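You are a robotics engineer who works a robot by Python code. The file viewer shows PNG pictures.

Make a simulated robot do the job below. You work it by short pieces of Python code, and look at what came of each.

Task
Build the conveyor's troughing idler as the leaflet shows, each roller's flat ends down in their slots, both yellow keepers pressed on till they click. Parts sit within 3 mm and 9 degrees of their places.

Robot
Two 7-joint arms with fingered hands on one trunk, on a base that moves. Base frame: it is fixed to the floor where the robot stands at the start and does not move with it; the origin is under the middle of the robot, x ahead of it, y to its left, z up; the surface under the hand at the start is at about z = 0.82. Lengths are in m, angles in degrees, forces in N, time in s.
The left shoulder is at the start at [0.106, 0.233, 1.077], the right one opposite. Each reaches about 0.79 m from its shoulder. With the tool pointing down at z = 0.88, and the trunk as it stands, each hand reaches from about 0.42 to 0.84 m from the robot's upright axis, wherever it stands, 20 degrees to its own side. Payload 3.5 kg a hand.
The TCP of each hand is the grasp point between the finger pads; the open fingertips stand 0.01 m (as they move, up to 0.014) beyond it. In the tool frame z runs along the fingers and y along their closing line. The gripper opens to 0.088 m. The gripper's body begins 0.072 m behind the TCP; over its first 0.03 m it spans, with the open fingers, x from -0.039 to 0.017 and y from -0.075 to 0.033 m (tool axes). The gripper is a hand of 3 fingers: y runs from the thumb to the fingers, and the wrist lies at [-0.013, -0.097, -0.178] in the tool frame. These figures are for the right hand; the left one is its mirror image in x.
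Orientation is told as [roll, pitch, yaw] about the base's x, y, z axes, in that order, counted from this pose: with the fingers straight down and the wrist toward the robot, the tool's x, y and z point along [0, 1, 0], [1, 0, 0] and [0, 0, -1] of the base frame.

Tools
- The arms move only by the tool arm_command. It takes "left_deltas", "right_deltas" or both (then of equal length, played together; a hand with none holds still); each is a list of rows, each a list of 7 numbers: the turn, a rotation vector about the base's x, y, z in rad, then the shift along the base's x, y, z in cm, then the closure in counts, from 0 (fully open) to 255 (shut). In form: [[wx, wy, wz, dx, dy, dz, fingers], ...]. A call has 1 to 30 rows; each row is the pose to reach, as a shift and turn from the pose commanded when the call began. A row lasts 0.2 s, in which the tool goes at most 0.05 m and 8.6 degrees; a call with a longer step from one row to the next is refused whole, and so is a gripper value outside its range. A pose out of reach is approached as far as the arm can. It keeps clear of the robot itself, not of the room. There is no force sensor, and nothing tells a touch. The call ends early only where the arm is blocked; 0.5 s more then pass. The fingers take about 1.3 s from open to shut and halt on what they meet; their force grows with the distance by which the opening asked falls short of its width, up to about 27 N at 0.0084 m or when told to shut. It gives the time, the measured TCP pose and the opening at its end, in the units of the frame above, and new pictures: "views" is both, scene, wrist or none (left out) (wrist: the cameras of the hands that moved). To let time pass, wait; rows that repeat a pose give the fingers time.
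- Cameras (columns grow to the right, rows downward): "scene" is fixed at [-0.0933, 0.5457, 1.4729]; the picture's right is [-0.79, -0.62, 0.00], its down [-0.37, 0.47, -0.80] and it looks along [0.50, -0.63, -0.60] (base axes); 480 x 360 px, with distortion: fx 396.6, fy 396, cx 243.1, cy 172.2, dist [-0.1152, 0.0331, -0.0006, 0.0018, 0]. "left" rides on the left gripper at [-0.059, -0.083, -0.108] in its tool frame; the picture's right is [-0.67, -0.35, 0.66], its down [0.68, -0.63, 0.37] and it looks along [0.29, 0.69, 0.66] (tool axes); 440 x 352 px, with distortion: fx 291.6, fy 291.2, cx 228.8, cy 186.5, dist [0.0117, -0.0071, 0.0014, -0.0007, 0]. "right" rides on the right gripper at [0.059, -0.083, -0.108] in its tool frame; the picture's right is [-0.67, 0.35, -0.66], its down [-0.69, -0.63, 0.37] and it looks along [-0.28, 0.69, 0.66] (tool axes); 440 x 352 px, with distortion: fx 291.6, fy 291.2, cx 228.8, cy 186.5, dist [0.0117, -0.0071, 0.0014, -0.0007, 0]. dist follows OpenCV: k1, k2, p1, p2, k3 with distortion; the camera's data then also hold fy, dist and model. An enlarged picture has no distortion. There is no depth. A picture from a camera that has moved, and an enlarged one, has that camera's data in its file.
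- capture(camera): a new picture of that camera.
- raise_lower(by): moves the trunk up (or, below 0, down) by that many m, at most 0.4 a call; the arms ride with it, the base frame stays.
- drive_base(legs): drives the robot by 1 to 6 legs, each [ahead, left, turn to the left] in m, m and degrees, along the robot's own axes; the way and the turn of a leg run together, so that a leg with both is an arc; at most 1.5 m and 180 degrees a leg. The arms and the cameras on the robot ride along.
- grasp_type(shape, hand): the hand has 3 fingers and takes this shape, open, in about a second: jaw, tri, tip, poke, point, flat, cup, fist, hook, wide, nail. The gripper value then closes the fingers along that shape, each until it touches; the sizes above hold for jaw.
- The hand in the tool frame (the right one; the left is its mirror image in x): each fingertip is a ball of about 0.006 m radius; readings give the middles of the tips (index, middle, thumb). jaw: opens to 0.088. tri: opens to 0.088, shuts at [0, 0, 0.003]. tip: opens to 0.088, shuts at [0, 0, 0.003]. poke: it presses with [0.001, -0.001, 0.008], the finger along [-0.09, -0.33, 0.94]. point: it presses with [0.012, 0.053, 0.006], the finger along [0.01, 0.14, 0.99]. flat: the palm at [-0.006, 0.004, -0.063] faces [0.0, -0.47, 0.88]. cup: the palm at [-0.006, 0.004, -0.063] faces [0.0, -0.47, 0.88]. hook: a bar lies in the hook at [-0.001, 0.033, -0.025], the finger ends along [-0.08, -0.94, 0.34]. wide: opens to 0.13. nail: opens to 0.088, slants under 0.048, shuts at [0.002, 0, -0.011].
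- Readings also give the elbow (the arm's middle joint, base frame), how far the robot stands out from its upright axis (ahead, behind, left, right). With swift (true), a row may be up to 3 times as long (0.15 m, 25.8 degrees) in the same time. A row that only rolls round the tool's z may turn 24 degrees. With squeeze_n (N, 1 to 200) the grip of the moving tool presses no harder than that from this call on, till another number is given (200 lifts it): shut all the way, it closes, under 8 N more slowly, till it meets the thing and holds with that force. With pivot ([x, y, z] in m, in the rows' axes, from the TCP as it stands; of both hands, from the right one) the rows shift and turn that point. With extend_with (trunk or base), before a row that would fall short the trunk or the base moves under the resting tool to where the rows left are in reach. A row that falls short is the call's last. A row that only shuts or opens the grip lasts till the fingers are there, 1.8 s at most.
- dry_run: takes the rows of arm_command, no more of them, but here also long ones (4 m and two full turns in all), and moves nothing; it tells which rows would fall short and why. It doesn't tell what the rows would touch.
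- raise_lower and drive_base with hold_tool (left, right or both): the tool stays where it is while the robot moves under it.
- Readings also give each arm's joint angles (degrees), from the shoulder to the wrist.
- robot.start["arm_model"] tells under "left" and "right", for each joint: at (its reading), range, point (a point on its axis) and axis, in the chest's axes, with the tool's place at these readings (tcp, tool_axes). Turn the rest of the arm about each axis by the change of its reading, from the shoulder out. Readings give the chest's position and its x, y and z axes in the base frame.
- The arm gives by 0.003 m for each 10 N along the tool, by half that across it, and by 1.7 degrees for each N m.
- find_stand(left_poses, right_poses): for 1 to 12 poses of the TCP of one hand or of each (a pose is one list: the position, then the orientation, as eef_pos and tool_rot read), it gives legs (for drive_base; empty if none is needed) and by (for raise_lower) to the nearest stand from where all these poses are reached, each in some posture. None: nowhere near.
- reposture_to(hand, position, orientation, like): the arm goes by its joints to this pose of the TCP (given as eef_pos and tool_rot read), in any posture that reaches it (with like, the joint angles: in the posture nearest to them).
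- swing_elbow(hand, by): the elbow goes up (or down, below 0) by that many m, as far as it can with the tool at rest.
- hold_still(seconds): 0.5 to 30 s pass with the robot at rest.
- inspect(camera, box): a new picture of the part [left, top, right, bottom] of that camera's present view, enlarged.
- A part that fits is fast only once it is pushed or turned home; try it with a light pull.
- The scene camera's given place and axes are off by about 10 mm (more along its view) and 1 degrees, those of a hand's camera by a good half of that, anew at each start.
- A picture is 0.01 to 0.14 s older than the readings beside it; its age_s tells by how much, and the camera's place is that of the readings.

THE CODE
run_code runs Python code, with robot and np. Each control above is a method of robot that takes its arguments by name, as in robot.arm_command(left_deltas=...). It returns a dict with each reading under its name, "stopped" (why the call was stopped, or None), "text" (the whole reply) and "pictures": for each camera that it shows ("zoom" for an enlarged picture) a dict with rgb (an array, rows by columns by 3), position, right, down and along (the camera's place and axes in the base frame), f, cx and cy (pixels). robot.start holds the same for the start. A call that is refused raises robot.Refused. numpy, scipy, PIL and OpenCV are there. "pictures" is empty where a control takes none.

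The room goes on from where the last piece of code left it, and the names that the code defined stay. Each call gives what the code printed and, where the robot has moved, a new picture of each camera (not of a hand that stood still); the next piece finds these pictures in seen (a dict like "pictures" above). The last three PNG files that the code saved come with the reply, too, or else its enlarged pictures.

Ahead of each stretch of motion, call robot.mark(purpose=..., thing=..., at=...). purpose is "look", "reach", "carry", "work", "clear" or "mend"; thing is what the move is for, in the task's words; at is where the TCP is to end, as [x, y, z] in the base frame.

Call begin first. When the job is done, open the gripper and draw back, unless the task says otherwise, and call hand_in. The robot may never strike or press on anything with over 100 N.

Request:
begin()

```text
The code runs in /workdir/runs/start0.
time: 0.0
left_eef_pos: [0.5093, 0.2371, 1.1156]
left_tool_rot: [0.0, 0.1, 0.0]
left_finger_gap: 0.0879
left_shape: jaw
left_fingertips: [[-0.0052, 0.0482, 0.0018], [0.0088, 0.0508, 0.0027], [0.0001, -0.0503, 0.002]]
left_joint angles: [103.4, 81.7, -47.3, 112.9, 124.8, -116.5, 94.7]
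left_elbow: [0.2726, 0.4677, 1.1674]
right_eef_pos: [0.4759, -0.1695, 1.1519]
right_tool_rot: [0.0, 0.1, -0.1]
right_finger_gap: 0.0877
right_shape: jaw
right_fingertips: [[0.0057, 0.049, 0.0019], [-0.0088, 0.0495, 0.0036], [0.0003, -0.0504, 0.001]]
right_joint angles: [130.3, 77.3, -70.2, 113.7, -122.3, 112.9, -150.3]
right_elbow: [0.2688, -0.431, 1.2368]
trunk travel left (down, up): [-0.15, 0.305]
robot x, y, heading: [0.0026, 0.0014, 0.1]
stands out: [0.572, 0.234, 0.537, 0.493]
chest position: [0.0485, 0.0006, 1.0666]
chest axes: [[0.9694, -0.0001, -0.2454], [0.0, 1.0, -0.0002], [0.2454, 0.0002, 0.9694]]
at 0 s; pictures: scene, right, left
```

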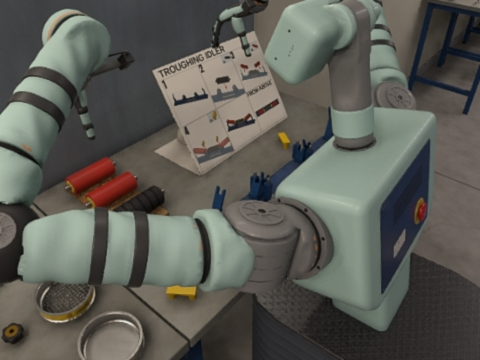

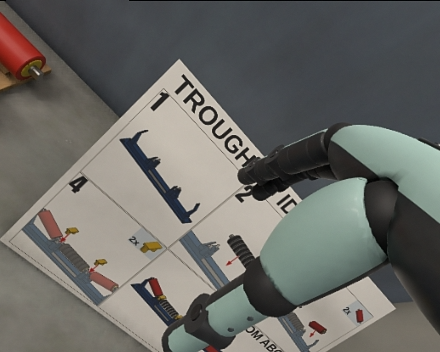

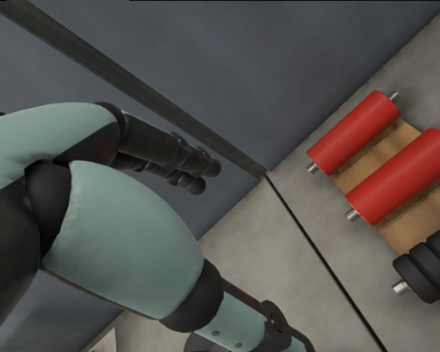

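```python
from PIL import Image
import cv2
print(robot.start.keys())
print(robot.start['arm_model'])
for k,v in robot.start['pictures'].items():
    print(k,{a:b for a,b in v.items() if a!='rgb'})
r=robot.inspect(camera='scene',box=[145,25,295,180])
print(r['text'])
r=robot.inspect(camera='scene',box=[190,100,350,220])
r=robot.inspect(camera='scene',box=[50,140,210,260])
```

```text
dict_keys(['stopped', 'text', 'time', 'left_eef_pos', 'left_tool_rot', 'left_finger_gap', 'left_shape', 'left_fingertips', 'left_joint angles', 'left_elbow', 'right_eef_pos', 'right_tool_rot', 'right_finger_gap', 'right_shape', 'right_fingertips', 'right_joint angles', 'right_elbow', 'trunk travel left (down, up)', 'robot x, y, heading', 'stands out', 'chest position', 'chest axes', 'pictures', 'arm_model'])
{'left': {'at': [103.43, 81.7, -47.26, 112.86, 124.84, -116.53, 94.74], 'range': [[-66.0, 170.0], [-23.0, 147.0], [-147.0, 147.0], [2.0, 144.0], [-164.0, 164.0], [-164.0, 164.0], [-172.0, 172.0]], 'point': [[0.0358, 0.1728, 0.0005], [0.0551, 0.2329, 0.0241], [0.0928, 0.3081, 0.0569], [0.1947, 0.468, 0.1535], [0.2373, 0.4087, 0.2157], [0.2926, 0.2486, 0.3111], [0.3356, 0.2487, 0.2768]], 'axis': [[0.0012, -0.9553, -0.2957], [-0.2356, -0.2877, 0.9283], [-0.4172, -0.8327, -0.364], [0.7688, -0.1098, -0.63], [-0.2846, 0.8235, -0.4908], [-0.9297, 0.0707, -0.3615], [-0.7809, -0.0005, 0.6247]], 'slides': [False, False, False, False, False, False, False], 'tcp': [0.4305, 0.236, 0.1629], 'tool_axes': [[-0.0008, 1.0, -0.0002], [0.9688, 0.0008, 0.2477], [0.2477, 0.0, -0.9688]]}, 'right': {'at': [130.28, 77.29, -70.17, 113.7, -122.31, 112.85, -150.3], 'range': [[-66.0, 170.0], [-23.0, 147.0], [-147.0, 147.0], [2.0, 144.0], [-164.0, 164.0], [-164.0, 164.0], [-172.0, 172.0]], 'point': [[0.0358, -0.1733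, 0.0004], [0.0509, -0.231, 0.0318], [0.0851, -0.2972, 0.0829], [0.1764, -0.4321, 0.2198], [0.2107, -0.3596, 0.2725], [0.2524, -0.1813, 0.3376], [0.2953, -0.1813, 0.3032]], 'axis': [[-0.001, -0.9554, 0.2953], [0.6492, -0.2253, -0.7265], [0.3782, -0.7331, 0.5653], [-0.8346, -0.0058, 0.5508], [0.2147, 0.9174, 0.335], [0.1223, 0.7528, -0.6468], [0.7808, 0.0007, -0.6248]], 'slides': [False, False, False, False, False, False, False], 'tcp': [0.3903, -0.1685, 0.1893], 'tool_axes': [[-0.0002, 1.0, 0.0009], [0.9689, 0.0, 0.2476], [0.2476, 0.0009, -0.9689]]}}
scene {'position': array([-0.0933,  0.5457,  1.4729]), 'right': array([-0.7861, -0.6181,  0.    ]), 'down': array([-0.3696,  0.4701, -0.8015]), 'along': array([ 0.4954, -0.6301, -0.598 ]), 'f': 396.6, 'cx': 243.1, 'cy': 172.2, 'fy': 396.0, 'dist': array([-0.1152,  0.0331, -0.0006,  0.0018,  0.    ]), 'model': 'radial', 'age_s': 0.106}
right {'position': array([ 0.3928, -0.1093,  1.2603]), 'right': array([ 0.3501, -0.6709,  0.6538]), 'down': array([-0.6305, -0.685 , -0.3652]), 'along': array([ 0.6928, -0.2843, -0.6628]), 'f': 291.6, 'cx': 228.8, 'cy': 186.5, 'fy': 291.2, 'dist': array([ 0.0117, -0.0071,  0.0014, -0.0007,  0.    ]), 'model': 'radial', 'age_s': 0.044}
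left {'position': array([0.4244, 0.1777, 1.2243]), 'right': array([-0.3496, -0.6701, -0.6548]), 'down': array([-0.6305,  0.6851, -0.3646]), 'along': array([ 0.6929,  0.2854, -0.6621]), 'f': 291.6, 'cx': 228.8, 'cy': 186.5, 'fy': 291.2, 'dist': array([ 0.0117, -0.0071,  0.0014, -0.0007,  0.    ]), 'model': 'radial', 'age_s': 0.03}
2.26 times; it has an f, cx and cy of its own
at 0 s; pictures: 002_zoom.png, 003_zoom.png, 004_zoom.png
```

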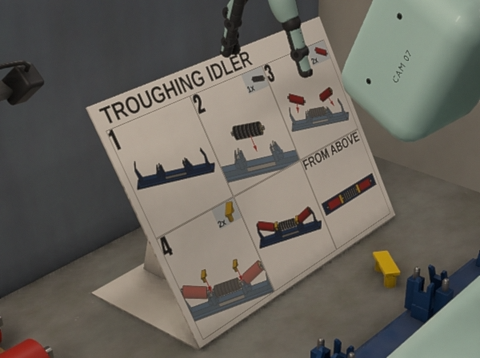

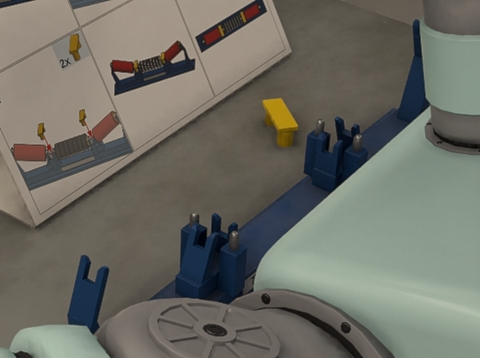

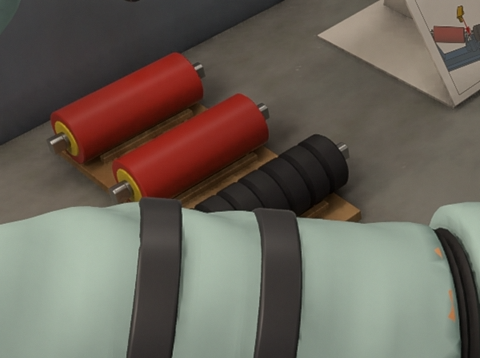

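```python
r=robot.inspect(camera='scene',box=[175,50,245,115])
r=robot.inspect(camera='scene',box=[225,35,295,100])
r=robot.inspect(camera='scene',box=[185,100,255,170])
```

```text
at 0 s; pictures: 005_zoom.png, 006_zoom.png, 007_zoom.png
```

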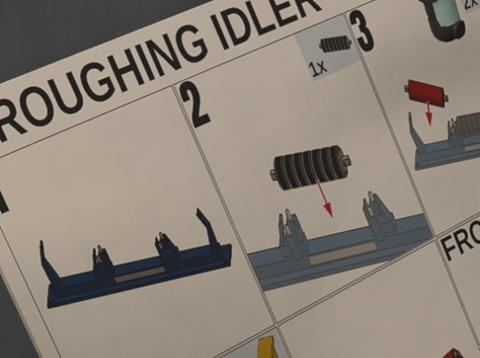

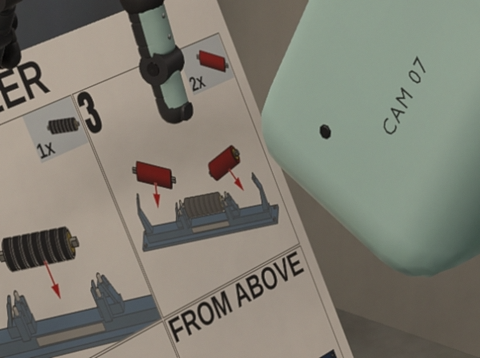

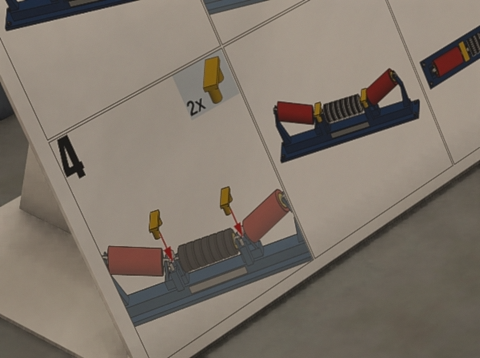

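```python
r=robot.inspect(camera='right',box=[5,170,175,320])
r=robot.inspect(camera='right',box=[100,90,230,230])
r=robot.inspect(camera='right',box=[115,250,235,352])
```

```text
at 0 s; pictures: 008_zoom.png, 009_zoom.png, 010_zoom.png
```

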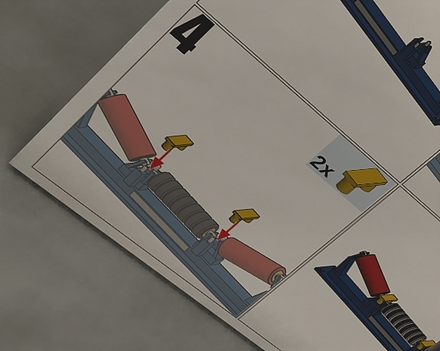

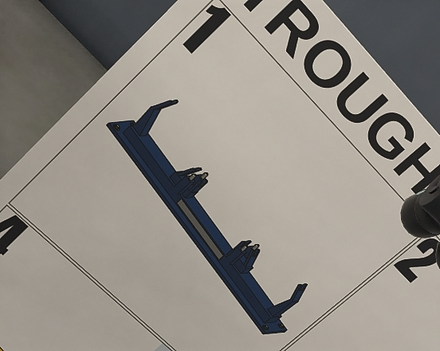

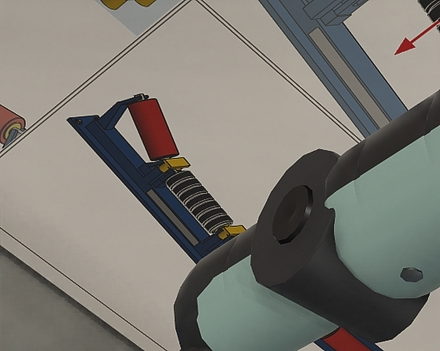

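```python
r=robot.inspect(camera='scene',box=[265,120,335,175])
r=robot.inspect(camera='scene',box=[205,160,285,220])
r=robot.inspect(camera='scene',box=[150,265,215,315])
```

```text
at 0 s; pictures: 011_zoom.png, 012_zoom.png, 013_zoom.png
```

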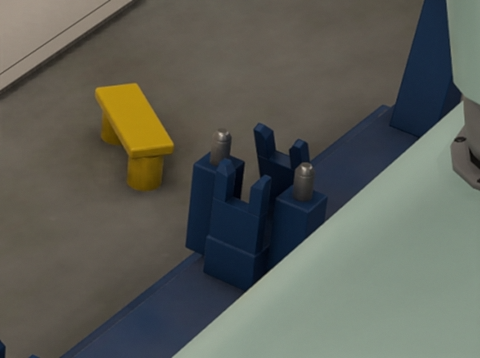

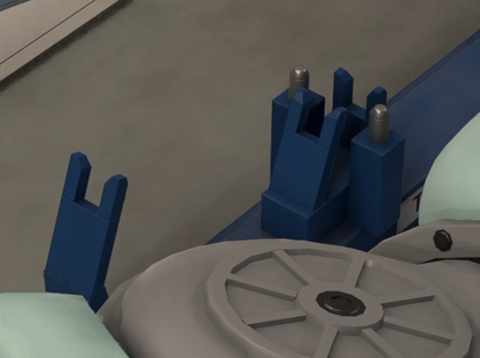

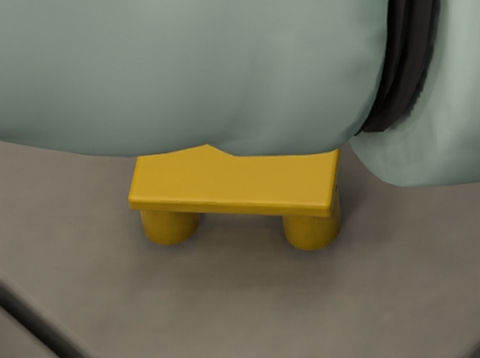

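```python
import os, pickle
from scipy.spatial.transform import Rotation as Rot
P0=robot.start['pictures']
def ray(p,u,v):
    f=p['f'];fy=p.get('fy',f)
    if p.get('dist') is not None and np.any(p['dist']):
        K=np.array([[f,0,p['cx']],[0,fy,p['cy']],[0,0,1]])
        x,y=cv2.undistortPoints(np.array([[[u,v]]],float),K,np.array(p['dist'],float))[0,0]
    else:
        x=(u-p['cx'])/f;y=(v-p['cy'])/fy
    d=np.array(p['along'])+x*np.array(p['right'])+y*np.array(p['down'])
    return np.array(p['position'],float),d/np.linalg.norm(d)
def onz(p,u,v,z):
    o,d=ray(p,u,v);return o+d*(z-o[2])/d[2]
def proj(p,X):
    X=np.atleast_2d(X)-p['position']
    c=np.c_[X@p['right'],X@p['down'],X@p['along']]
    f=p['f'];fy=p.get('fy',f)
    K=np.array([[f,0,p['cx']],[0,fy,p['cy']],[0,0,1]])
    d=p.get('dist'); d=np.zeros(5) if d is None else np.array(d,float)
    return cv2.projectPoints(c,np.zeros(3),np.zeros(3),K,d)[0][:,0]
def tri(obs):
    A=np.zeros((3,3));b=np.zeros(3);rs=[]
    for p,u,v in obs:
        o,d=ray(p,u,v);M=np.eye(3)-np.outer(d,d);A+=M;b+=M@o;rs.append((o,M))
    X=np.linalg.solve(A,b)
    return X,[round(float(np.linalg.norm(M@(X-o))),4) for o,M in rs]
def Z(cam,box):
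    r=robot.inspect(camera=cam,box=box);return r['pictures']['zoom']
np.set_printoptions(precision=4,suppress=True)
zl1=Z('left',[295,80,440,230])
zl2=Z('left',[340,190,440,320])
print({a:b for a,b in zl1.items() if a!='rgb'})
zs1=Z('scene',[55,145,175,235])
print({a:b for a,b in zs1.items() if a!='rgb'})
```

```text
{'position': array([0.4244, 0.1777, 1.2243]), 'right': array([-0.3496, -0.6701, -0.6548]), 'down': array([-0.6305,  0.6851, -0.3646]), 'along': array([ 0.6929,  0.2854, -0.6621]), 'f': 681.0, 'cx': -103.5, 'cy': 249.1, 'age_s': 0.03}
{'position': array([-0.0933,  0.5457,  1.4729]), 'right': array([-0.7861, -0.6181,  0.    ]), 'down': array([-0.3696,  0.4701, -0.8015]), 'along': array([ 0.4954, -0.6301, -0.598 ]), 'f': 1513.9, 'cx': 741.1, 'cy': 108.6, 'age_s': 0.106}
at 0 s; pictures: 014_zoom.png, 015_zoom.png, 016_zoom.png
```

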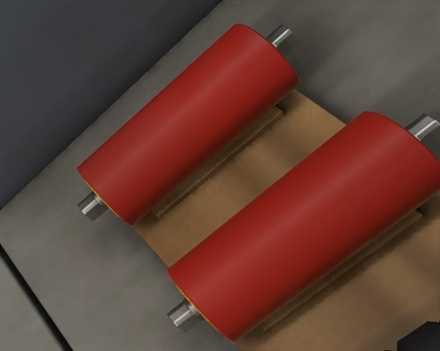

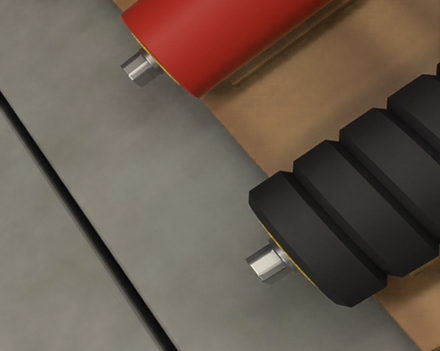

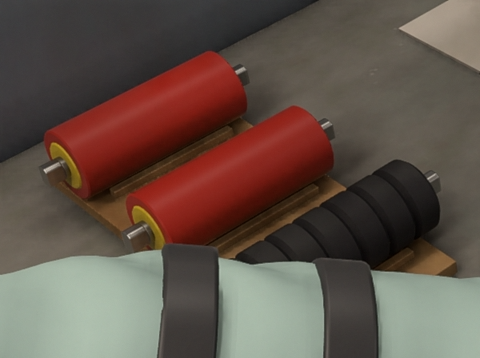

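```python
for n,a,b in [('r1L',(47,171),(86,210)),('r1R',(245,73),(288,32)),('r2L',(128,239),(174,320)),('r2R',(331,128),(434,120))]:
    print(n,tri([(zs1,*a),(zl1,*b)]))
S=P0['scene']
za=Z('scene',[265,120,335,175]); zb=Z('scene',[205,160,285,220]); zc=Z('scene',[150,265,215,315])
for z in (0.82,0.86,0.88,0.9):
    print(z,'pinsR',onz(za,221,132,z),onz(za,304,167,z),'pinsL',onz(zb,299,69,z),onz(zb,379,108,z))
print('keeper R',onz(za,115,87,0.84),onz(za,151,152,0.84), 'L',onz(zc,137,180,0.84),onz(zc,335,180,0.84))
print('outer L',onz(zb,79,155,0.92),onz(zb,119,178,0.92))
print('black',onz(zl2,255,268,0.853),onz(zs1,437,181,0.853))
print('table edge',onz(S,252,295,0.82),onz(S,185,350,0.82))
print('leaflet',onz(S,198,175,0.82),onz(S,288,118,0.82))
```

```text
r1L (array([0.7319, 0.2136, 0.8407]), [0.0129, 0.0129])
r1R (array([0.7219, 0.0581, 0.8433]), [0.016, 0.016])
r2L (array([0.6245, 0.2206, 0.8479]), [0.0142, 0.0142])
r2R (array([0.6103, 0.0689, 0.8575]), [0.0169, 0.0169])
0.82 pinsR [ 0.4185 -0.3767  0.82  ] [ 0.3716 -0.3745  0.82  ] pinsL [ 0.4239 -0.1647  0.82  ] [ 0.3775 -0.1634  0.82  ]
0.86 pinsR [ 0.3871 -0.3202  0.86  ] [ 0.3431 -0.3181  0.86  ] pinsL [ 0.3922 -0.1212  0.86  ] [ 0.3487 -0.12    0.86  ]
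0.88 pinsR [ 0.3715 -0.2919  0.88  ] [ 0.3289 -0.2899  0.88  ] pinsL [ 0.3763 -0.0995  0.88  ] [ 0.3343 -0.0983  0.88  ]
0.9 pinsR [ 0.3558 -0.2637  0.9   ] [ 0.3146 -0.2617  0.9   ] pinsL [ 0.3605 -0.0777  0.9   ] [ 0.3198 -0.0765  0.9   ]
keeper R [ 0.4638 -0.3516  0.84  ] [ 0.4189 -0.314   0.84  ] L [0.3102 0.2688 0.84  ] [0.2668 0.2347 0.84  ]
outer L [0.3771 0.0383 0.92  ] [0.3565 0.0394 0.92  ]
black [0.5116 0.2243 0.853 ] [0.5259 0.0747 0.853 ]
table edge [0.1847 0.1641 0.82  ] [0.2059 0.3298 0.82  ]
leaflet [ 0.5365 -0.056   0.82  ] [ 0.518  -0.4776  0.82  ]
at 0 s; pictures: 017_zoom.png, 018_zoom.png, 019_zoom.png
```

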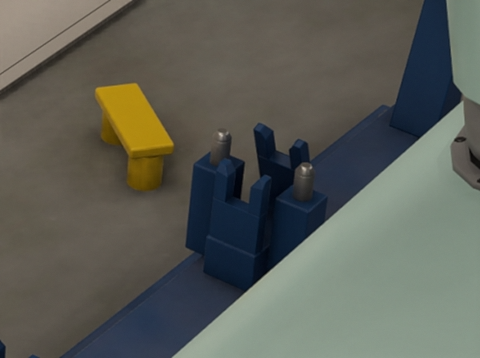

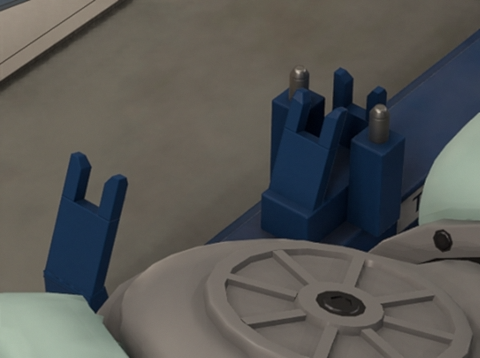

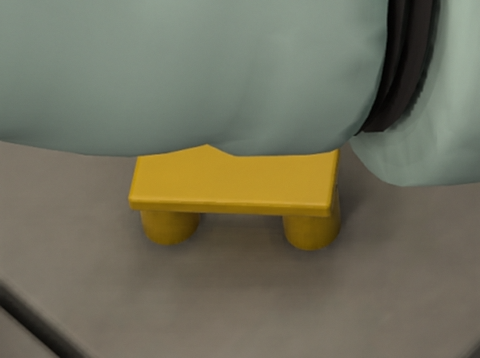

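```python
def save(im,name,s=1):
    a=im['rgb'] if isinstance(im,dict) else im
    I=Image.fromarray(np.asarray(a).astype(np.uint8))
    if s!=1: I=I.resize((int(I.width*s),int(I.height*s)),Image.BICUBIC)
    I.save(name)
def crop(im,box,s):
    a=im['rgb'] if isinstance(im,dict) else im
    I=Image.fromarray(np.asarray(a).astype(np.uint8)).crop(box)
    return np.array(I.resize((int(I.width*s),int(I.height*s)),Image.BICUBIC))
def gam(a,g=0.7): return (255*(np.asarray(a)/255.)**g).astype(np.uint8)
def tile(ims,n):
    h=max(i.shape[0] for i in ims);w=max(i.shape[1] for i in ims)
    R=(len(ims)+n-1)//n
    o=np.zeros((R*h,n*w,3),np.uint8)
    for k,i in enumerate(ims): o[k//n*h:k//n*h+i.shape[0],k%n*w:k%n*w+i.shape[1]]=i
    return o
def around(cam,u,v,half=25,s=1):
    W,H=(480,360) if cam=='scene' else (440,352)
    hw=W/12;hh=H/12
    l=min(max(u-hw,0),W-2*hw);t=min(max(v-hh,0),H-2*hh)
    z=Z(cam,[l,t,l+2*hw,t+2*hh]);return z
def cr(z,X,half,s):
    u,v=proj(z,X)[0];return crop(z,(int(u-half),int(v-half),int(u+half),int(v+half)),s)
L0=P0['left']
ims=[]
for cam,u,v in [('left',313,168),('left',394,97),('left',353,215),('left',401,288),('scene',69,188),('scene',115,165),('scene',89,203),('scene',136,177),('scene',163,190)]:
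    z=around(cam,u,v)
    o,d=ray(P0[cam],u,v)
    ims.append(gam(cr(z,o+d*0.5,55,3)))
save(tile(ims,3),'a.png')
```

```text
at 0 s; pictures: a.png
```

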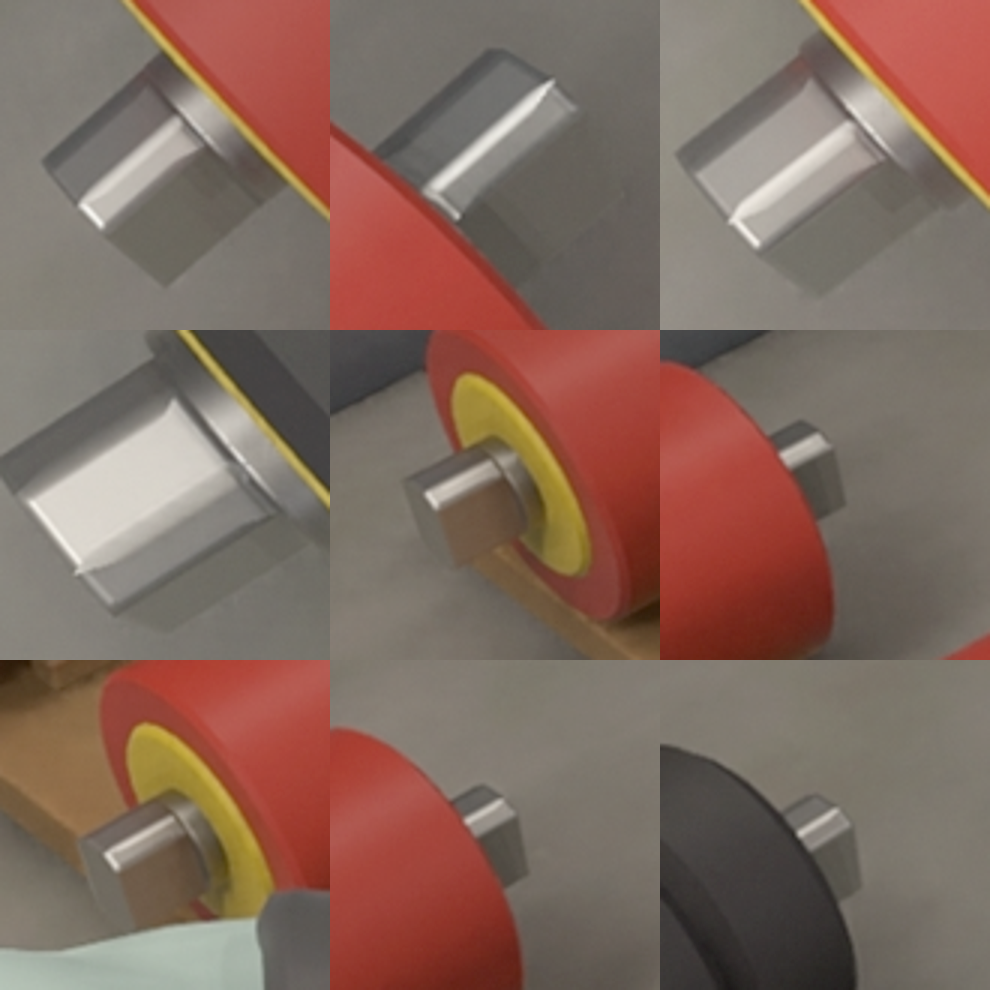

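```python
Lp=[[0.52,0.15,0.85,0,0,0],[0.62,0.15,0.85,0,0,0],[0.72,0.14,0.85,0,0,0],[0.35,-0.19,0.88,0,0,0],[0.35,-0.19,0.98,0,0,0],[0.35,-0.03,0.91,25,0,0],[0.35,-0.35,0.91,-25,0,0]]
def fs(**k):
    r=robot.find_stand(**k);print(r['text'])
fs(left_poses=Lp)
fs(left_poses=Lp[:6])
fs(left_poses=Lp[:5])
fs(left_poses=[Lp[0],Lp[3],Lp[4]])
fs(left_poses=Lp+[[0.29,0.25,0.84,0,0,-50],[0.35,-0.1,0.89,0,0,-90]])
fs(left_poses=Lp[:6],right_poses=[[0.44,-0.33,0.84,0,0,50],[0.35,-0.29,0.89,0,0,90]])
fs(right_poses=[Lp[1],Lp[6]])
```

```text
legs: [[0.0, 0.0, -15.0]]
by: 0.0
legs: [[0.0, 0.0, -15.0]]
by: 0.0
legs: [[0.0, 0.0, -15.0]]
by: 0.0
legs: []
by: 0.0
legs: [[0.0, -0.075, 0.0], [0.0, 0.0, -15.0]]
by: 0.0
legs: [[0.0, 0.0, -15.0]]
by: 0.0
legs: [[0.0, 0.15, 0.0], [0.0, 0.0, 15.0]]
by: 0.0
at 0 s; pictures: scene
```

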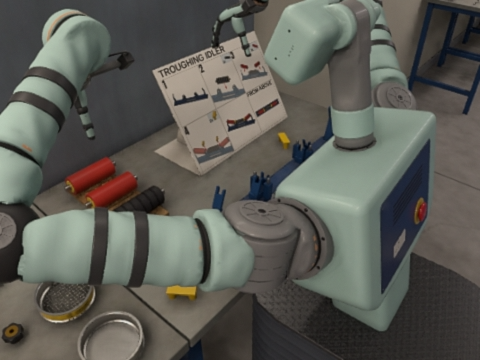

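```python
R0=np.array([[0,1,0],[1,0,0],[0,0,-1]],float)
def Rt(rpy): return Rot.from_euler('xyz',rpy,degrees=True).as_matrix()@R0
def rpy(R): return Rot.from_matrix(R@R0.T).as_euler('xyz',degrees=True)
st=robot.start
def rows_long(p0,R_0,wps):
    out=[]
    for w in wps:
        out.append(list(Rot.from_matrix(Rt(w[3:6])@R_0.T).as_rotvec())+list((np.array(w[:3])-p0)*100)+[0])
    return out
def rel(w,s):
    Rz=Rot.from_euler('z',-s[2],degrees=True).as_matrix()
    p=Rz@(np.array(w[:3])-[s[0],s[1],0]); return list(p)+list(rpy(Rz@Rt(w[3:6])))
def dry(hand,wps,s=(0,0,0),cur=None):
    cur=cur or st
    rows=rows_long(np.array(cur[hand+'_eef_pos']),Rt(cur[hand+'_tool_rot']),[rel(w,s) for w in wps])
    try:
        r=robot.dry_run(**{hand+'_deltas':rows});return r['text']
    except robot.Refused as e: return 'REF '+str(e)
A=[[0.52,0.15,0.95,0,0,0],[0.52,0.15,0.85,0,0,0],[0.52,0.15,0.98,0,0,0],[0.35,-0.19,0.98,0,0,0],[0.35,-0.19,0.875,0,0,0],[0.35,-0.19,0.98,0,0,0],
   [0.62,0.15,0.98,0,0,0],[0.62,0.15,0.85,0,0,0],[0.62,0.15,0.98,0,0,0],[0.35,-0.06,0.98,30,0,0],[0.35,-0.03,0.91,30,0,0]]
B=[[0.72,0.14,0.95,0,0,0],[0.72,0.14,0.85,0,0,0],[0.72,0.14,0.98,0,0,0],[0.35,-0.1,1.0,0,0,0],[0.35,-0.32,0.98,-30,0,0],[0.35,-0.35,0.91,-30,0,0],[0.35,-0.32,0.98,-30,0,0],
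   [0.29,0.25,0.98,0,0,38],[0.29,0.25,0.835,0,0,38],[0.29,0.25,0.98,0,0,38],[0.35,-0.1,0.98,0,0,0],[0.35,-0.1,0.89,0,0,0]]
for s in [(0,0,0),(-0.1,-0.1,0),(-0.08,-0.15,0),(-0.1,-0.05,-10)]:
    print(s);print(dry('left',A,s));print(dry('left',B,s))
```

```text
(0, 0, 0)
every row is in reach
left fingertips at the last pose, as now bent (base frame): [[0.397, -0.034, 0.908], [0.398, -0.022, 0.914], [0.298, -0.03, 0.911]]
left hand would fall short: row 5, 6, 7, 8, 9, 10, 11 (row 5: the arm would meet the robot's body; short by 0.062 m and 8.0 degrees; another posture of the arm reaches the last pose; with extend_with the robot looks for a place from which the rows are in reach)
left fingertips at the last pose, as now bent (base frame): [[0.397, -0.106, 0.89], [0.398, -0.092, 0.889], [0.298, -0.101, 0.891]]
(-0.1, -0.1, 0)
every row is in reach
left fingertips at the last pose, as now bent (base frame): [[0.497, 0.066, 0.908], [0.498, 0.078, 0.914], [0.398, 0.07, 0.911]]
left hand would fall short: row 1, 2, 3, 8, 9, 10, 11 (row 1: the arm is stretched; short by 0.032 m and 0.0 degrees; another posture of the arm reaches the last pose; with extend_with the robot looks for a place from which the rows are in reach)
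left fingertips at the last pose, as now bent (base frame): [[0.497, -0.006, 0.89], [0.498, 0.008, 0.889], [0.398, -0.001, 0.891]]
(-0.08, -0.15, 0)
every row is in reach
left fingertips at the last pose, as now bent (base frame): [[0.477, 0.116, 0.908], [0.478, 0.128, 0.914], [0.378, 0.12, 0.911]]
left hand would fall short: row 1, 2, 3, 8, 9, 10, 11 (row 1: the arm is stretched; short by 0.014 m and 0.0 degrees; another posture of the arm reaches the last pose; with extend_with the robot looks for a place from which the rows are in reach)
left fingertips at the last pose, as now bent (base frame): [[0.477, 0.044, 0.89], [0.478, 0.058, 0.889], [0.378, 0.049, 0.891]]
(-0.1, -0.05, -10)
every row is in reach
left fingertips at the last pose, as now bent (base frame): [[0.486, 0.102, 0.908], [0.485, 0.115, 0.914], [0.388, 0.089, 0.911]]
left hand would fall short: row 8, 9, 10, 11 (row 8: joint 1, 4 at its end (1 is at the shoulder); short by 0.241 m and 20.0 degrees; another posture of the arm reaches the last pose; with extend_with the robot looks for a place from which the rows are in reach)
left fingertips at the last pose, as now bent (base frame): [[0.499, 0.032, 0.89], [0.497, 0.046, 0.889], [0.4, 0.019, 0.891]]
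at 0 s; pictures: scene
```

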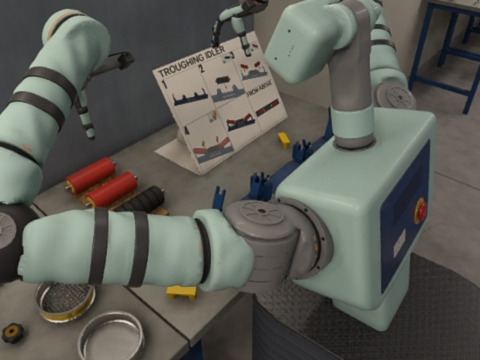

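```python
import re,time
def short(t):
    if 'every row' in t: return 'ok'
    m=re.search(r'row ([\d, ]+) \(row \d+: ([^;]*); short by ([\d.]+)',t)
    return f"{m.group(1).split(',')[0]}:{m.group(2)[:22]}:{m.group(3)}" if m else t[:80]
B1=B[:7]
K1=[[0.35,0.1,1.0,0,0,10],[0.29,0.25,0.95,0,0,38],[0.29,0.25,0.835,0,0,38],[0.29,0.25,0.98,0,0,38],[0.35,-0.1,0.98,0,0,0],[0.35,-0.1,0.89,0,0,0]]
K2=[[0.44,-0.33,0.95,0,0,-40],[0.44,-0.33,0.835,0,0,-40],[0.44,-0.33,0.95,0,0,-40],[0.35,-0.29,0.98,0,0,0],[0.35,-0.29,0.89,0,0,0]]
t=time.time()
for s in [(-0.05,-0.1,0),(-0.05,-0.15,0),(-0.06,-0.2,0),(-0.1,-0.1,-10),(-0.12,-0.05,-15),(-0.1,-0.15,-10),(-0.05,-0.15,-10),(-0.15,-0.1,0),(-0.15,-0.15,0),(-0.15,-0.05,0)]:
    print(s,short(dry('left',B1,s)),'|',short(dry('left',K1,s)),round(time.time()-t))
```

```text
(-0.05, -0.1, 0) ok | 1:joint 4 at its end (1 :0.014 1
(-0.05, -0.15, 0) ok | 1:joint 4 at its end (1 :0.009 2
(-0.06, -0.2, 0) 3:the arm is stretched:0.012 | 5:joint 4 at its end (1 :0.245 4
(-0.1, -0.1, -10) ok | 2:joint 4, 6 at its end :0.149 5
(-0.12, -0.05, -15) ok | 2:joint 4 at its end (1 :0.153 6
(-0.1, -0.15, -10) ok | 3:joint 1, 4 at its end :0.076 8
(-0.05, -0.15, -10) ok | 1:joint 4 at its end (1 :0.04 9
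(-0.15, -0.1, 0) 1:the arm is stretched:0.091 | ok 10
(-0.15, -0.15, 0) 1:the arm is stretched:0.095 | ok 11
(-0.15, -0.05, 0) 1:the arm is stretched:0.092 | ok 13
at 0 s; pictures: scene
```

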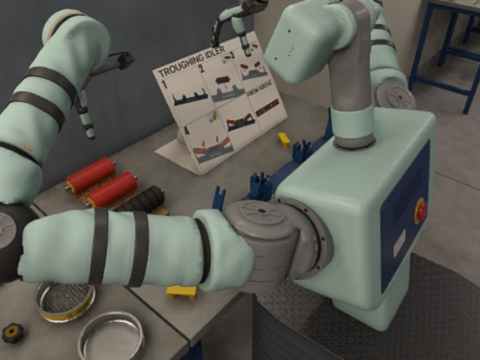

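```python
for z in (0.845,0.855):
  print(z,[onz(zl1,*b,z) for b in [(86,210),(288,32),(174,320),(434,120)]],onz(zl2,255,268,z))
B1=[[0.72,0.15,0.92,0,0,0],[0.73,0.16,0.84,0,0,0],[0.72,0.15,0.95,0,0,0],[0.5,0.0,1.0,0,0,0],[0.35,-0.32,0.98,-30,0,0],[0.34,-0.36,0.90,-35,0,0],[0.35,-0.32,0.98,-30,0,0]]
for s in [(-0.05,-0.1,0),(-0.05,-0.13,0),(-0.07,-0.1,0),(-0.07,-0.1,-5),(-0.09,-0.08,-10),(-0.1,-0.1,-10),(-0.11,-0.05,-15),(-0.12,-0.03,-20)]:
    print(s,short(dry('left',B1,s)),'|',short(dry('left',A,s)),'|',short(dry('right',[[0.33,-0.52,1.02,0,0,45]],s)),short(dry('right',K2,s)))
```

```text
0.845 [array([0.7155, 0.2052, 0.845 ]), array([0.7094, 0.0468, 0.845 ]), array([0.6146, 0.2105, 0.845 ]), array([0.6078, 0.0501, 0.845 ])] [0.5135 0.2253 0.845 ]
0.855 [array([0.7078, 0.2044, 0.855 ]), array([0.7019, 0.0503, 0.855 ]), array([0.6096, 0.2097, 0.855 ]), array([0.6029, 0.0535, 0.855 ])] [0.5111 0.224  0.855 ]
(-0.05, -0.1, 0) ok | ok | 1:joint 7 at its end (1 :0.179 4:joint 4, 5 at its end :0.022
(-0.05, -0.13, 0) ok | ok | 1:joint 7 at its end (1 :0.153 4:joint 4, 5 at its end :0.017
(-0.07, -0.1, 0) 2:the arm is stretched:0.037 | ok | 1:joint 7 at its end (1 :0.175 5:joint 4, 5 at its end :0.078
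(-0.07, -0.1, -5) ok | ok | 1:joint 7 at its end (1 :0.152 ok
(-0.09, -0.08, -10) ok | ok | 1:joint 7 at its end (1 :0.143 ok
(-0.1, -0.1, -10) ok | ok | 1:joint 7 at its end (1 :0.128 ok
(-0.11, -0.05, -15) ok | ok | 1:joint 7 at its end (1 :0.146 ok
(-0.12, -0.03, -20) ok | ok | 1:joint 7 at its end (1 :0.145 ok
at 0 s; pictures: scene
```

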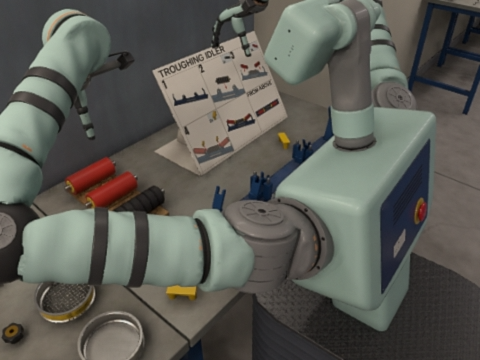

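```python
MOUNT={}
for h in ('left','right'):
    p=P0[h];R=Rt(st[h+'_tool_rot']);t=np.array(st[h+'_eef_pos'])
    MOUNT[h]=(R.T@(p['position']-t),R.T@np.c_[p['right'],p['down'],p['along']])
    print(h,MOUNT[h])
def camat(h,w):
    R=Rt(w[3:6]);c,M=MOUNT[h];A=R@M
    d={k:P0[h][k] for k in ('f','fy','cx','cy','dist')}
    d.update(position=np.array(w[:3])+R@c,right=A[:,0],down=A[:,1],along=A[:,2]);return d
FP=np.array([[0.35,0.04,0.93],[0.35,-0.1,0.88],[0.35,-0.29,0.88],[0.35,-0.43,0.93],[0.44,-0.33,0.84]])
s=(-0.1,-0.1,-10)
for w in [[0.30,-0.50,1.02,40,0,0],[0.30,-0.50,1.02,40,10,10],[0.30,-0.52,1.04,45,15,0],[0.33,-0.50,1.05,45,25,0],[0.33,-0.52,1.04,30,15,20],[0.36,-0.52,1.04,45,25,10],[0.36,-0.52,1.04,55,25,0]]:
    print(w,short(dry('right',[w],s)),proj(camat('right',w),FP).round().astype(int).tolist())
```

```text
left (array([-0.0594, -0.0851, -0.1086]), array([[-0.6701,  0.6851,  0.2854],
       [-0.3485, -0.6299,  0.6941],
       [ 0.6554,  0.3657,  0.6609]]))
right (array([ 0.0601, -0.0834, -0.1083]), array([[-0.6703, -0.6861, -0.2831],
       [ 0.3501, -0.6287,  0.6945],
       [-0.6544,  0.3663,  0.6616]]))
[0.3, -0.5, 1.02, 40, 0, 0] 1:joint 7 at its end (1 :0.01 [[-175, 110], [-70, 172], [56, 220], [166, 234], [139, 202]]
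[0.3, -0.5, 1.02, 40, 10, 10] 1:joint 7 at its end (1 :0.055 [[-87, 61], [-3, 124], [97, 179], [189, 208], [175, 166]]
[0.3, -0.52, 1.04, 45, 15, 0] 1:joint 7 at its end (1 :0.021 [[-125, 133], [-27, 174], [81, 207], [170, 216], [153, 176]]
[0.33, -0.5, 1.05, 45, 25, 0] ok [[-119, 142], [-15, 180], [96, 213], [185, 232], [164, 172]]
[0.33, -0.52, 1.04, 30, 15, 20] 1:joint 7 at its end (1 :0.099 [[-74, -35], [0, 53], [84, 139], [157, 197], [166, 140]]
[0.36, -0.52, 1.04, 45, 25, 10] 1:joint 7 at its end (1 :0.074 [[-99, 98], [-11, 148], [83, 199], [157, 238], [160, 167]]
[0.36, -0.52, 1.04, 55, 25, 0] 1:joint 7 at its end (1 :0.011 [[-89, 208], [0, 232], [95, 255], [171, 269], [162, 205]]
at 0 s; pictures: scene
```

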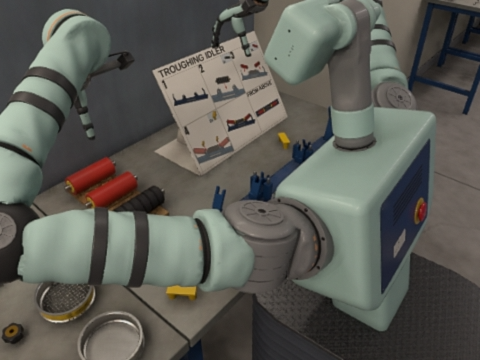

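```python
from scipy.optimize import least_squares
AM=st['arm_model']
def chest(r):
    return np.array(r['chest position']),np.array(r['chest axes']).T
def fk(h,q,full=False):
    m=AM[h];R=np.eye(3);t=np.zeros(3);pts=[]
    for i in range(7):
        a=np.array(m['axis'][i]);a=a/np.linalg.norm(a);p=np.array(m['point'][i])
        pts.append(R@p+t)
        Ri=Rot.from_rotvec(a*np.radians(q[i]-m['at'][i])).as_matrix()
        t=R@(p-Ri@p)+t;R=R@Ri
    P=R@np.array(m['tcp'])+t;O=R@np.array(m['tool_axes']).T
    return (P,O,np.array(pts)) if full else (P,O)
def ik(h,w,q0,r=None,s=(0,0,0),wt=1e-4):
    c,C=chest(r or st);w=rel(w,s)
    P=C.T@(np.array(w[:3])-c);O=C.T@Rt(w[3:6])
    lo,hi=np.array(AM[h]['range']).T
    def f(q):
        p,o=fk(h,q);return np.r_[(p-P)*5,Rot.from_matrix(o@O.T).as_rotvec(),wt*(q-q0)*0.2]
    x=least_squares(f,np.clip(q0,lo+1,hi-1),bounds=(lo,hi),max_nfev=60)
    e=np.linalg.norm(x.fun[:6])
    return x.x,e,(C@fk(h,x.x,True)[2][3]+c)
rng=np.random.default_rng(0)
def sols(h,w,s,n=15):
    lo,hi=np.array(AM[h]['range']).T
    for i in range(n):
        q0=np.array(AM[h]['at']) if i==0 else rng.uniform(lo,hi)
        q,e,el=ik(h,w,q0,s=s)
        if e<0.003 or i==0: print('  ',q.round(0),round(e,3),el.round(2))
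for w in [[0.33,-0.52,1.02,0,0,45],[0.36,-0.52,1.04,45,25,10]]:
    print(w);sols('right',w,s)
```

```text
[0.33, -0.52, 1.02, 0, 0, 45]
   [ 164.  100. -147.  126. -109.   44. -172.] 0.536 [ 0.17 -0.5   1.21]
   [ 134.  103. -113.  102.  -68.   71.  121.] 0.0 [ 0.18 -0.51  1.19]
   [162.  34. 147. 101. -95. -83. -97.] 0.0 [ 0.27 -0.25  1.34]
   [ 152.   21.  134.  102.  -71. -105.  -95.] 0.0 [ 0.32 -0.19  1.3 ]
   [-30. 121.  49.  94. -59.  69. 117.] 0.0 [ 0.17 -0.49  1.2 ]
   [  51.   68.    8.  100. -129.  126.  115.] 0.0 [ 0.25 -0.49  1.  ]
   [  -3.  147.   -4.   96. -157.  -59.  -62.] 0.0 [ 0.18 -0.41  1.29]
   [ 54.  91. -16. 100. 143. -92.   1.] 0.0 [ 0.2  -0.52  1.09]
   [ -3. 147.  -4.  96.  -9.  59.  87.] 0.0 [ 0.18 -0.41  1.29]
   [  50.   79.   -1.  100. -111.  109.  123.] 0.0 [ 0.23 -0.51  1.04]
   [  55.   54.   18.  100.  151. -157.   47.] 0.0 [ 0.29 -0.45  0.96]
[0.36, -0.52, 1.04, 45, 25, 10]
   [  64.   86.  -27.   89.  -90.   99. -172.] 0.243 [ 0.23 -0.51  1.09]
   [127.  22. 118.  74.  15. 164.  51.] 0.0 [ 0.39 -0.23  1.2 ]
   [  65.   59.    4.   72.  164. -159.  100.] 0.0 [ 0.31 -0.45  1.01]
   [  73.   79.  -31.   73.  161. -118.   63.] 0.0 [ 0.27 -0.49  1.08]
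   [ 143.   80. -147.   73.  -35.   89.  146.] 0.0 [ 0.25 -0.45  1.24]
   [127.  22. 118.  74.  15. 164.  51.] 0.0 [ 0.39 -0.23  1.2 ]
   [ 142.   81. -144.   73. -164.  -89.   20.] 0.0 [ 0.25 -0.45  1.23]
   [127.  22. 118.  74.  15. 164.  51.] 0.0 [ 0.39 -0.23  1.2 ]
   [-42. 141.  37.  61. -34.  96. 144.] 0.0 [ 0.25 -0.43  1.21]
   [  66.   58.    6.   72. -162.  164.  136.] 0.0 [ 0.31 -0.45  1.01]
at 0 s; pictures: none, as the robot has not moved
```

```python
poly=np.array([[15,15],[425,15],[425,115],[320,112],[225,160],[225,215],[225,255],[145,335],[15,335]],np.float32)
def vis(h,w,pts):
    uv=proj(camat(h,w),pts)
    return np.array([cv2.pointPolygonTest(poly,(float(a),float(b)),True) for a,b in uv]),uv
s=(-0.09,-0.09,-8)
c=[]
for i in range(6000):
    w=[rng.uniform(0.2,0.4),rng.uniform(-0.55,-0.45),rng.uniform(1.03,1.22),rng.uniform(10,60),rng.uniform(-5,45),rng.uniform(-35,20)]
    d,uv=vis('right',w,FP[:4])
    c.append((min(d[1:].min(),10)+min(d[0],0)*0.3,w))
c.sort(key=lambda a:-a[0])
q0=np.array(AM['right']['at']);n=0
for sc,w in c[:150]:
    q,e,el=ik('right',w,q0,s=s)
    if e<0.003:
        print(round(sc),np.round(w,2),q.round(0),vis('right',w,FP)[1].round().astype(int).tolist());n+=1
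        if n>12:break
print(c[149][0])
```

```text
8 [ 0.22 -0.47  1.15 55.55 43.16 -0.34] [ 125.  117.  -87.  101.  -70.  118. -167.] [[29, 127], [106, 135], [195, 137], [271, 127], [233, 93]]
5 [  0.23  -0.55   1.14  59.79  39.4  -15.11] [ 131.  124.  -95.   94.  -73.  112. -163.] [[-2, 231], [70, 220], [147, 200], [203, 173], [175, 153]]
5 [ 0.21 -0.46  1.11 52.95 40.99 -5.27] [ 128.  122.  -93.  111.  -69.  106. -160.] [[-3, 133], [83, 140], [180, 137], [264, 120], [220, 91]]
5 [  0.27  -0.52   1.17  58.53  44.58 -33.6 ] [ 132.  122.  -89.  101.  -75.  101. -130.] [[21, 330], [93, 293], [168, 248], [220, 207], [179, 193]]
4 [  0.2   -0.48   1.19  56.25  43.52 -27.05] [ 137.  126.  -83.  108.  -77.  114. -133.] [[27, 250], [99, 226], [177, 190], [235, 151], [193, 143]]
2 [  0.23  -0.51   1.21  48.2   41.85 -30.52] [ 131.  116.  -76.   94.  -88.  126. -147.] [[-11, 260], [68, 238], [151, 207], [209, 177], [168, 160]]
2 [ 0.28 -0.53  1.11 59.64 38.35 -8.1 ] [ 119.  114.  -93.   91.  -63.  102. -169.] [[-9, 219], [67, 217], [151, 209], [216, 195], [188, 159]]
2 [  0.22  -0.53   1.22  56.23  39.44 -20.02] [ 132.  118.  -80.   89.  -83.  126. -157.] [[23, 239], [93, 226], [168, 205], [223, 180], [189, 162]]
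1 [  0.3   -0.55   1.21  55.16  29.16 -17.1 ] [ 123.  109.  -77.   78.  -78.  113. -165.] [[-10, 284], [68, 279], [151, 269], [212, 255], [182, 223]]
0.9131885148734088
at 0 s; pictures: none, as the robot has not moved
```

```python
def path_ik(h,wps,s,dz=0,q0=None,r=None):
    r=dict(r or st);r['chest position']=list(np.array(r['chest position'])+[0,0,dz])
    q=np.array(q0 if q0 is not None else AM[h]['at'],float)
    for w in wps:
        q,e,el=ik(h,w,q,r=r,s=s);print('   ',w,q.round(0),round(e,3))
for s in [(-0.09,-0.09,-8),(-0.06,-0.12,0)]:
    print(s);path_ik('left',[A[1],A[4],A[-1],B1[1],B1[3],B1[5]],s)
    path_ik('left',K1[1:],s,0.15)
    path_ik('right',K2[1:],s,0.15)
```

```text
(-0.09, -0.09, -8)
    [0.52, 0.15, 0.85, 0, 0, 0] [ 66.  82. -55. 111.  76. -74.  83.] 0.0
    [0.35, -0.19, 0.875, 0, 0, 0] [ 111.   29.  -86.  115.   98. -114.  156.] 0.0
    [0.35, -0.03, 0.91, 30, 0, 0] [ 126.   42. -101.  128.  121. -125.  151.] 0.0
    [0.73, 0.16, 0.84, 0, 0, 0] [ 94.  41. -86.  19. 114. -53.  21.] 0.0
    [0.5, 0.0, 1.0, 0, 0, 0] [  98.   65.  -61.  110.  101. -109.  108.] 0.0
    [0.34, -0.36, 0.9, -35, 0, 0] [ 99.  14. -74. 100.  64. -96. 159.] 0.0
    [0.29, 0.25, 0.95, 0, 0, 38] [-66. 111.  46. 144.  60. -86. 149.] 0.042
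    [0.29, 0.25, 0.835, 0, 0, 38] [-66. 138.  23. 131.  40. -66. 172.] 0.132
    [0.29, 0.25, 0.98, 0, 0, 38] [-66. 106.  55. 144.  71. -89. 141.] 0.084
    [0.35, -0.1, 0.98, 0, 0, 0] [-66. 147.  75. 134.  68. -68. 132.] 0.43
    [0.35, -0.1, 0.89, 0, 0, 0] [-66. 147.  61. 133.  50. -54. 136.] 0.628
    [0.44, -0.33, 0.835, 0, 0, -40] [  89.   44. -102.   97. -164.   88.  -82.] 0.0
    [0.44, -0.33, 0.95, 0, 0, -40] [ 102.   53.  -99.  108. -155.   95.  -90.] 0.0
    [0.35, -0.29, 0.98, 0, 0, 0] [ 109.   66. -107.  135. -159.   74.  -98.] 0.0
    [0.35, -0.29, 0.89, 0, 0, 0] [ 112.   52. -125.  124. -164.   62.  -80.] 0.078
(-0.06, -0.12, 0)
    [0.52, 0.15, 0.85, 0, 0, 0] [ 67.  74. -53. 110.  76. -77.  79.] 0.0
    [0.35, -0.19, 0.875, 0, 0, 0] [ 112.   24.  -85.  117.   98. -114.  156.] 0.0
    [0.35, -0.03, 0.91, 30, 0, 0] [ 127.   38.  -99.  130.  120. -124.  150.] 0.0
    [0.73, 0.16, 0.84, 0, 0, 0] [ 96.  31. -88.  11. 119. -53.  14.] 0.005
    [0.5, 0.0, 1.0, 0, 0, 0] [120.  64. -88. 111. 101. -86. 102.] 0.0
    [0.34, -0.36, 0.9, -35, 0, 0] [109.  10. -82. 103.  66. -89. 164.] 0.0
    [0.29, 0.25, 0.95, 0, 0, 38] [  -6.   84.    0.  144.   68. -101.  126.] 0.086
    [0.29, 0.25, 0.835, 0, 0, 38] [ -3.  68. -22. 135.  38. -96. 122.] 0.0
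    [0.29, 0.25, 0.98, 0, 0, 38] [-66. 109.  56. 144.  67. -85. 137.] 0.051
    [0.35, -0.1, 0.98, 0, 0, 0] [-66. 147.  76. 138.  64. -63. 128.] 0.49
    [0.35, -0.1, 0.89, 0, 0, 0] [-66. 147.  61. 136.  46. -51. 132.] 0.688
    [0.44, -0.33, 0.835, 0, 0, -40] [  95.   50. -115.  110. -164.   90.  -65.] 0.0
    [0.44, -0.33, 0.95, 0, 0, -40] [ 107.   60. -109.  122. -155.   98.  -76.] 0.0
    [0.35, -0.29, 0.98, 0, 0, 0] [ 140.   52. -145.  144. -164.   62.  -56.] 0.035
    [0.35, -0.29, 0.89, 0, 0, 0] [ 124.   43. -140.  133. -164.   65.  -57.] 0.149
at 0 s; pictures: none, as the robot has not moved
```

```python
VIEWS={}
def mosaic(cam,name,k=4,box=None):
    W,H=(480,360) if cam=='scene' else (440,352)
    p0=P0[cam];F=p0['f']*k
    pad=30 if cam=='scene' else 0
    CW,CH=(W+2*pad)*k,(H+2*pad)*k;cx=(p0['cx']+pad+0.5)*k-0.5;cy=(p0['cy']+pad+0.5)*k-0.5
    acc=np.zeros((CH,CW,3),np.float32);wt=np.zeros((CH,CW),np.float32)
    box=box or [0,0,W,H]
    tw,th=W/k,H/k
    nx=max(1,int(np.ceil((box[2]-box[0]-tw)/(tw*0.92)))+1);ny=max(1,int(np.ceil((box[3]-box[1]-th)/(th*0.92)))+1)
    for t in np.linspace(min(box[1],H-th),max(box[3]-th,min(box[1],H-th)),ny):
        for l in np.linspace(min(box[0],W-tw),max(box[2]-tw,min(box[0],W-tw)),nx):
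            z=Z(cam,[float(l),float(t),float(l+tw),float(t+th)])
            a=F/z['f'];M=np.array([[a,0,cx-a*z['cx']],[0,a,cy-a*z['cy']]])
            im=z['rgb'].astype(np.float32);h,w=im.shape[:2]
            m=np.minimum.outer(np.minimum(np.arange(h),np.arange(h)[::-1]),np.minimum(np.arange(w),np.arange(w)[::-1])).astype(np.float32)
            m=np.clip(m-1,0,12)
            mw=cv2.warpAffine(m,M,(CW,CH))
            acc+=cv2.warpAffine(im,M,(CW,CH),flags=cv2.INTER_CUBIC,borderMode=cv2.BORDER_REPLICATE)*mw[...,None];wt+=mw
    rgb=np.clip(acc/np.maximum(wt,1e-3)[...,None],0,255).astype(np.uint8)
    v=dict(rgb=rgb,position=z['position'],right=z['right'],down=z['down'],along=z['along'],f=F,cx=cx,cy=cy,cam=cam)
    VIEWS[name]=v;return v
t=time.time()
mosaic('left','L0');print(time.time()-t)
mosaic('right','R0');mosaic('scene','S0');print(time.time()-t)
save(VIEWS['L0'],'a.png',0.6);save(VIEWS['R0'],'b.png',0.6);save(VIEWS['S0'],'c.png',0.6)
```

```text
32.496455907821655
104.83451724052429
at 0 s; pictures: a.png, b.png, c.png
```

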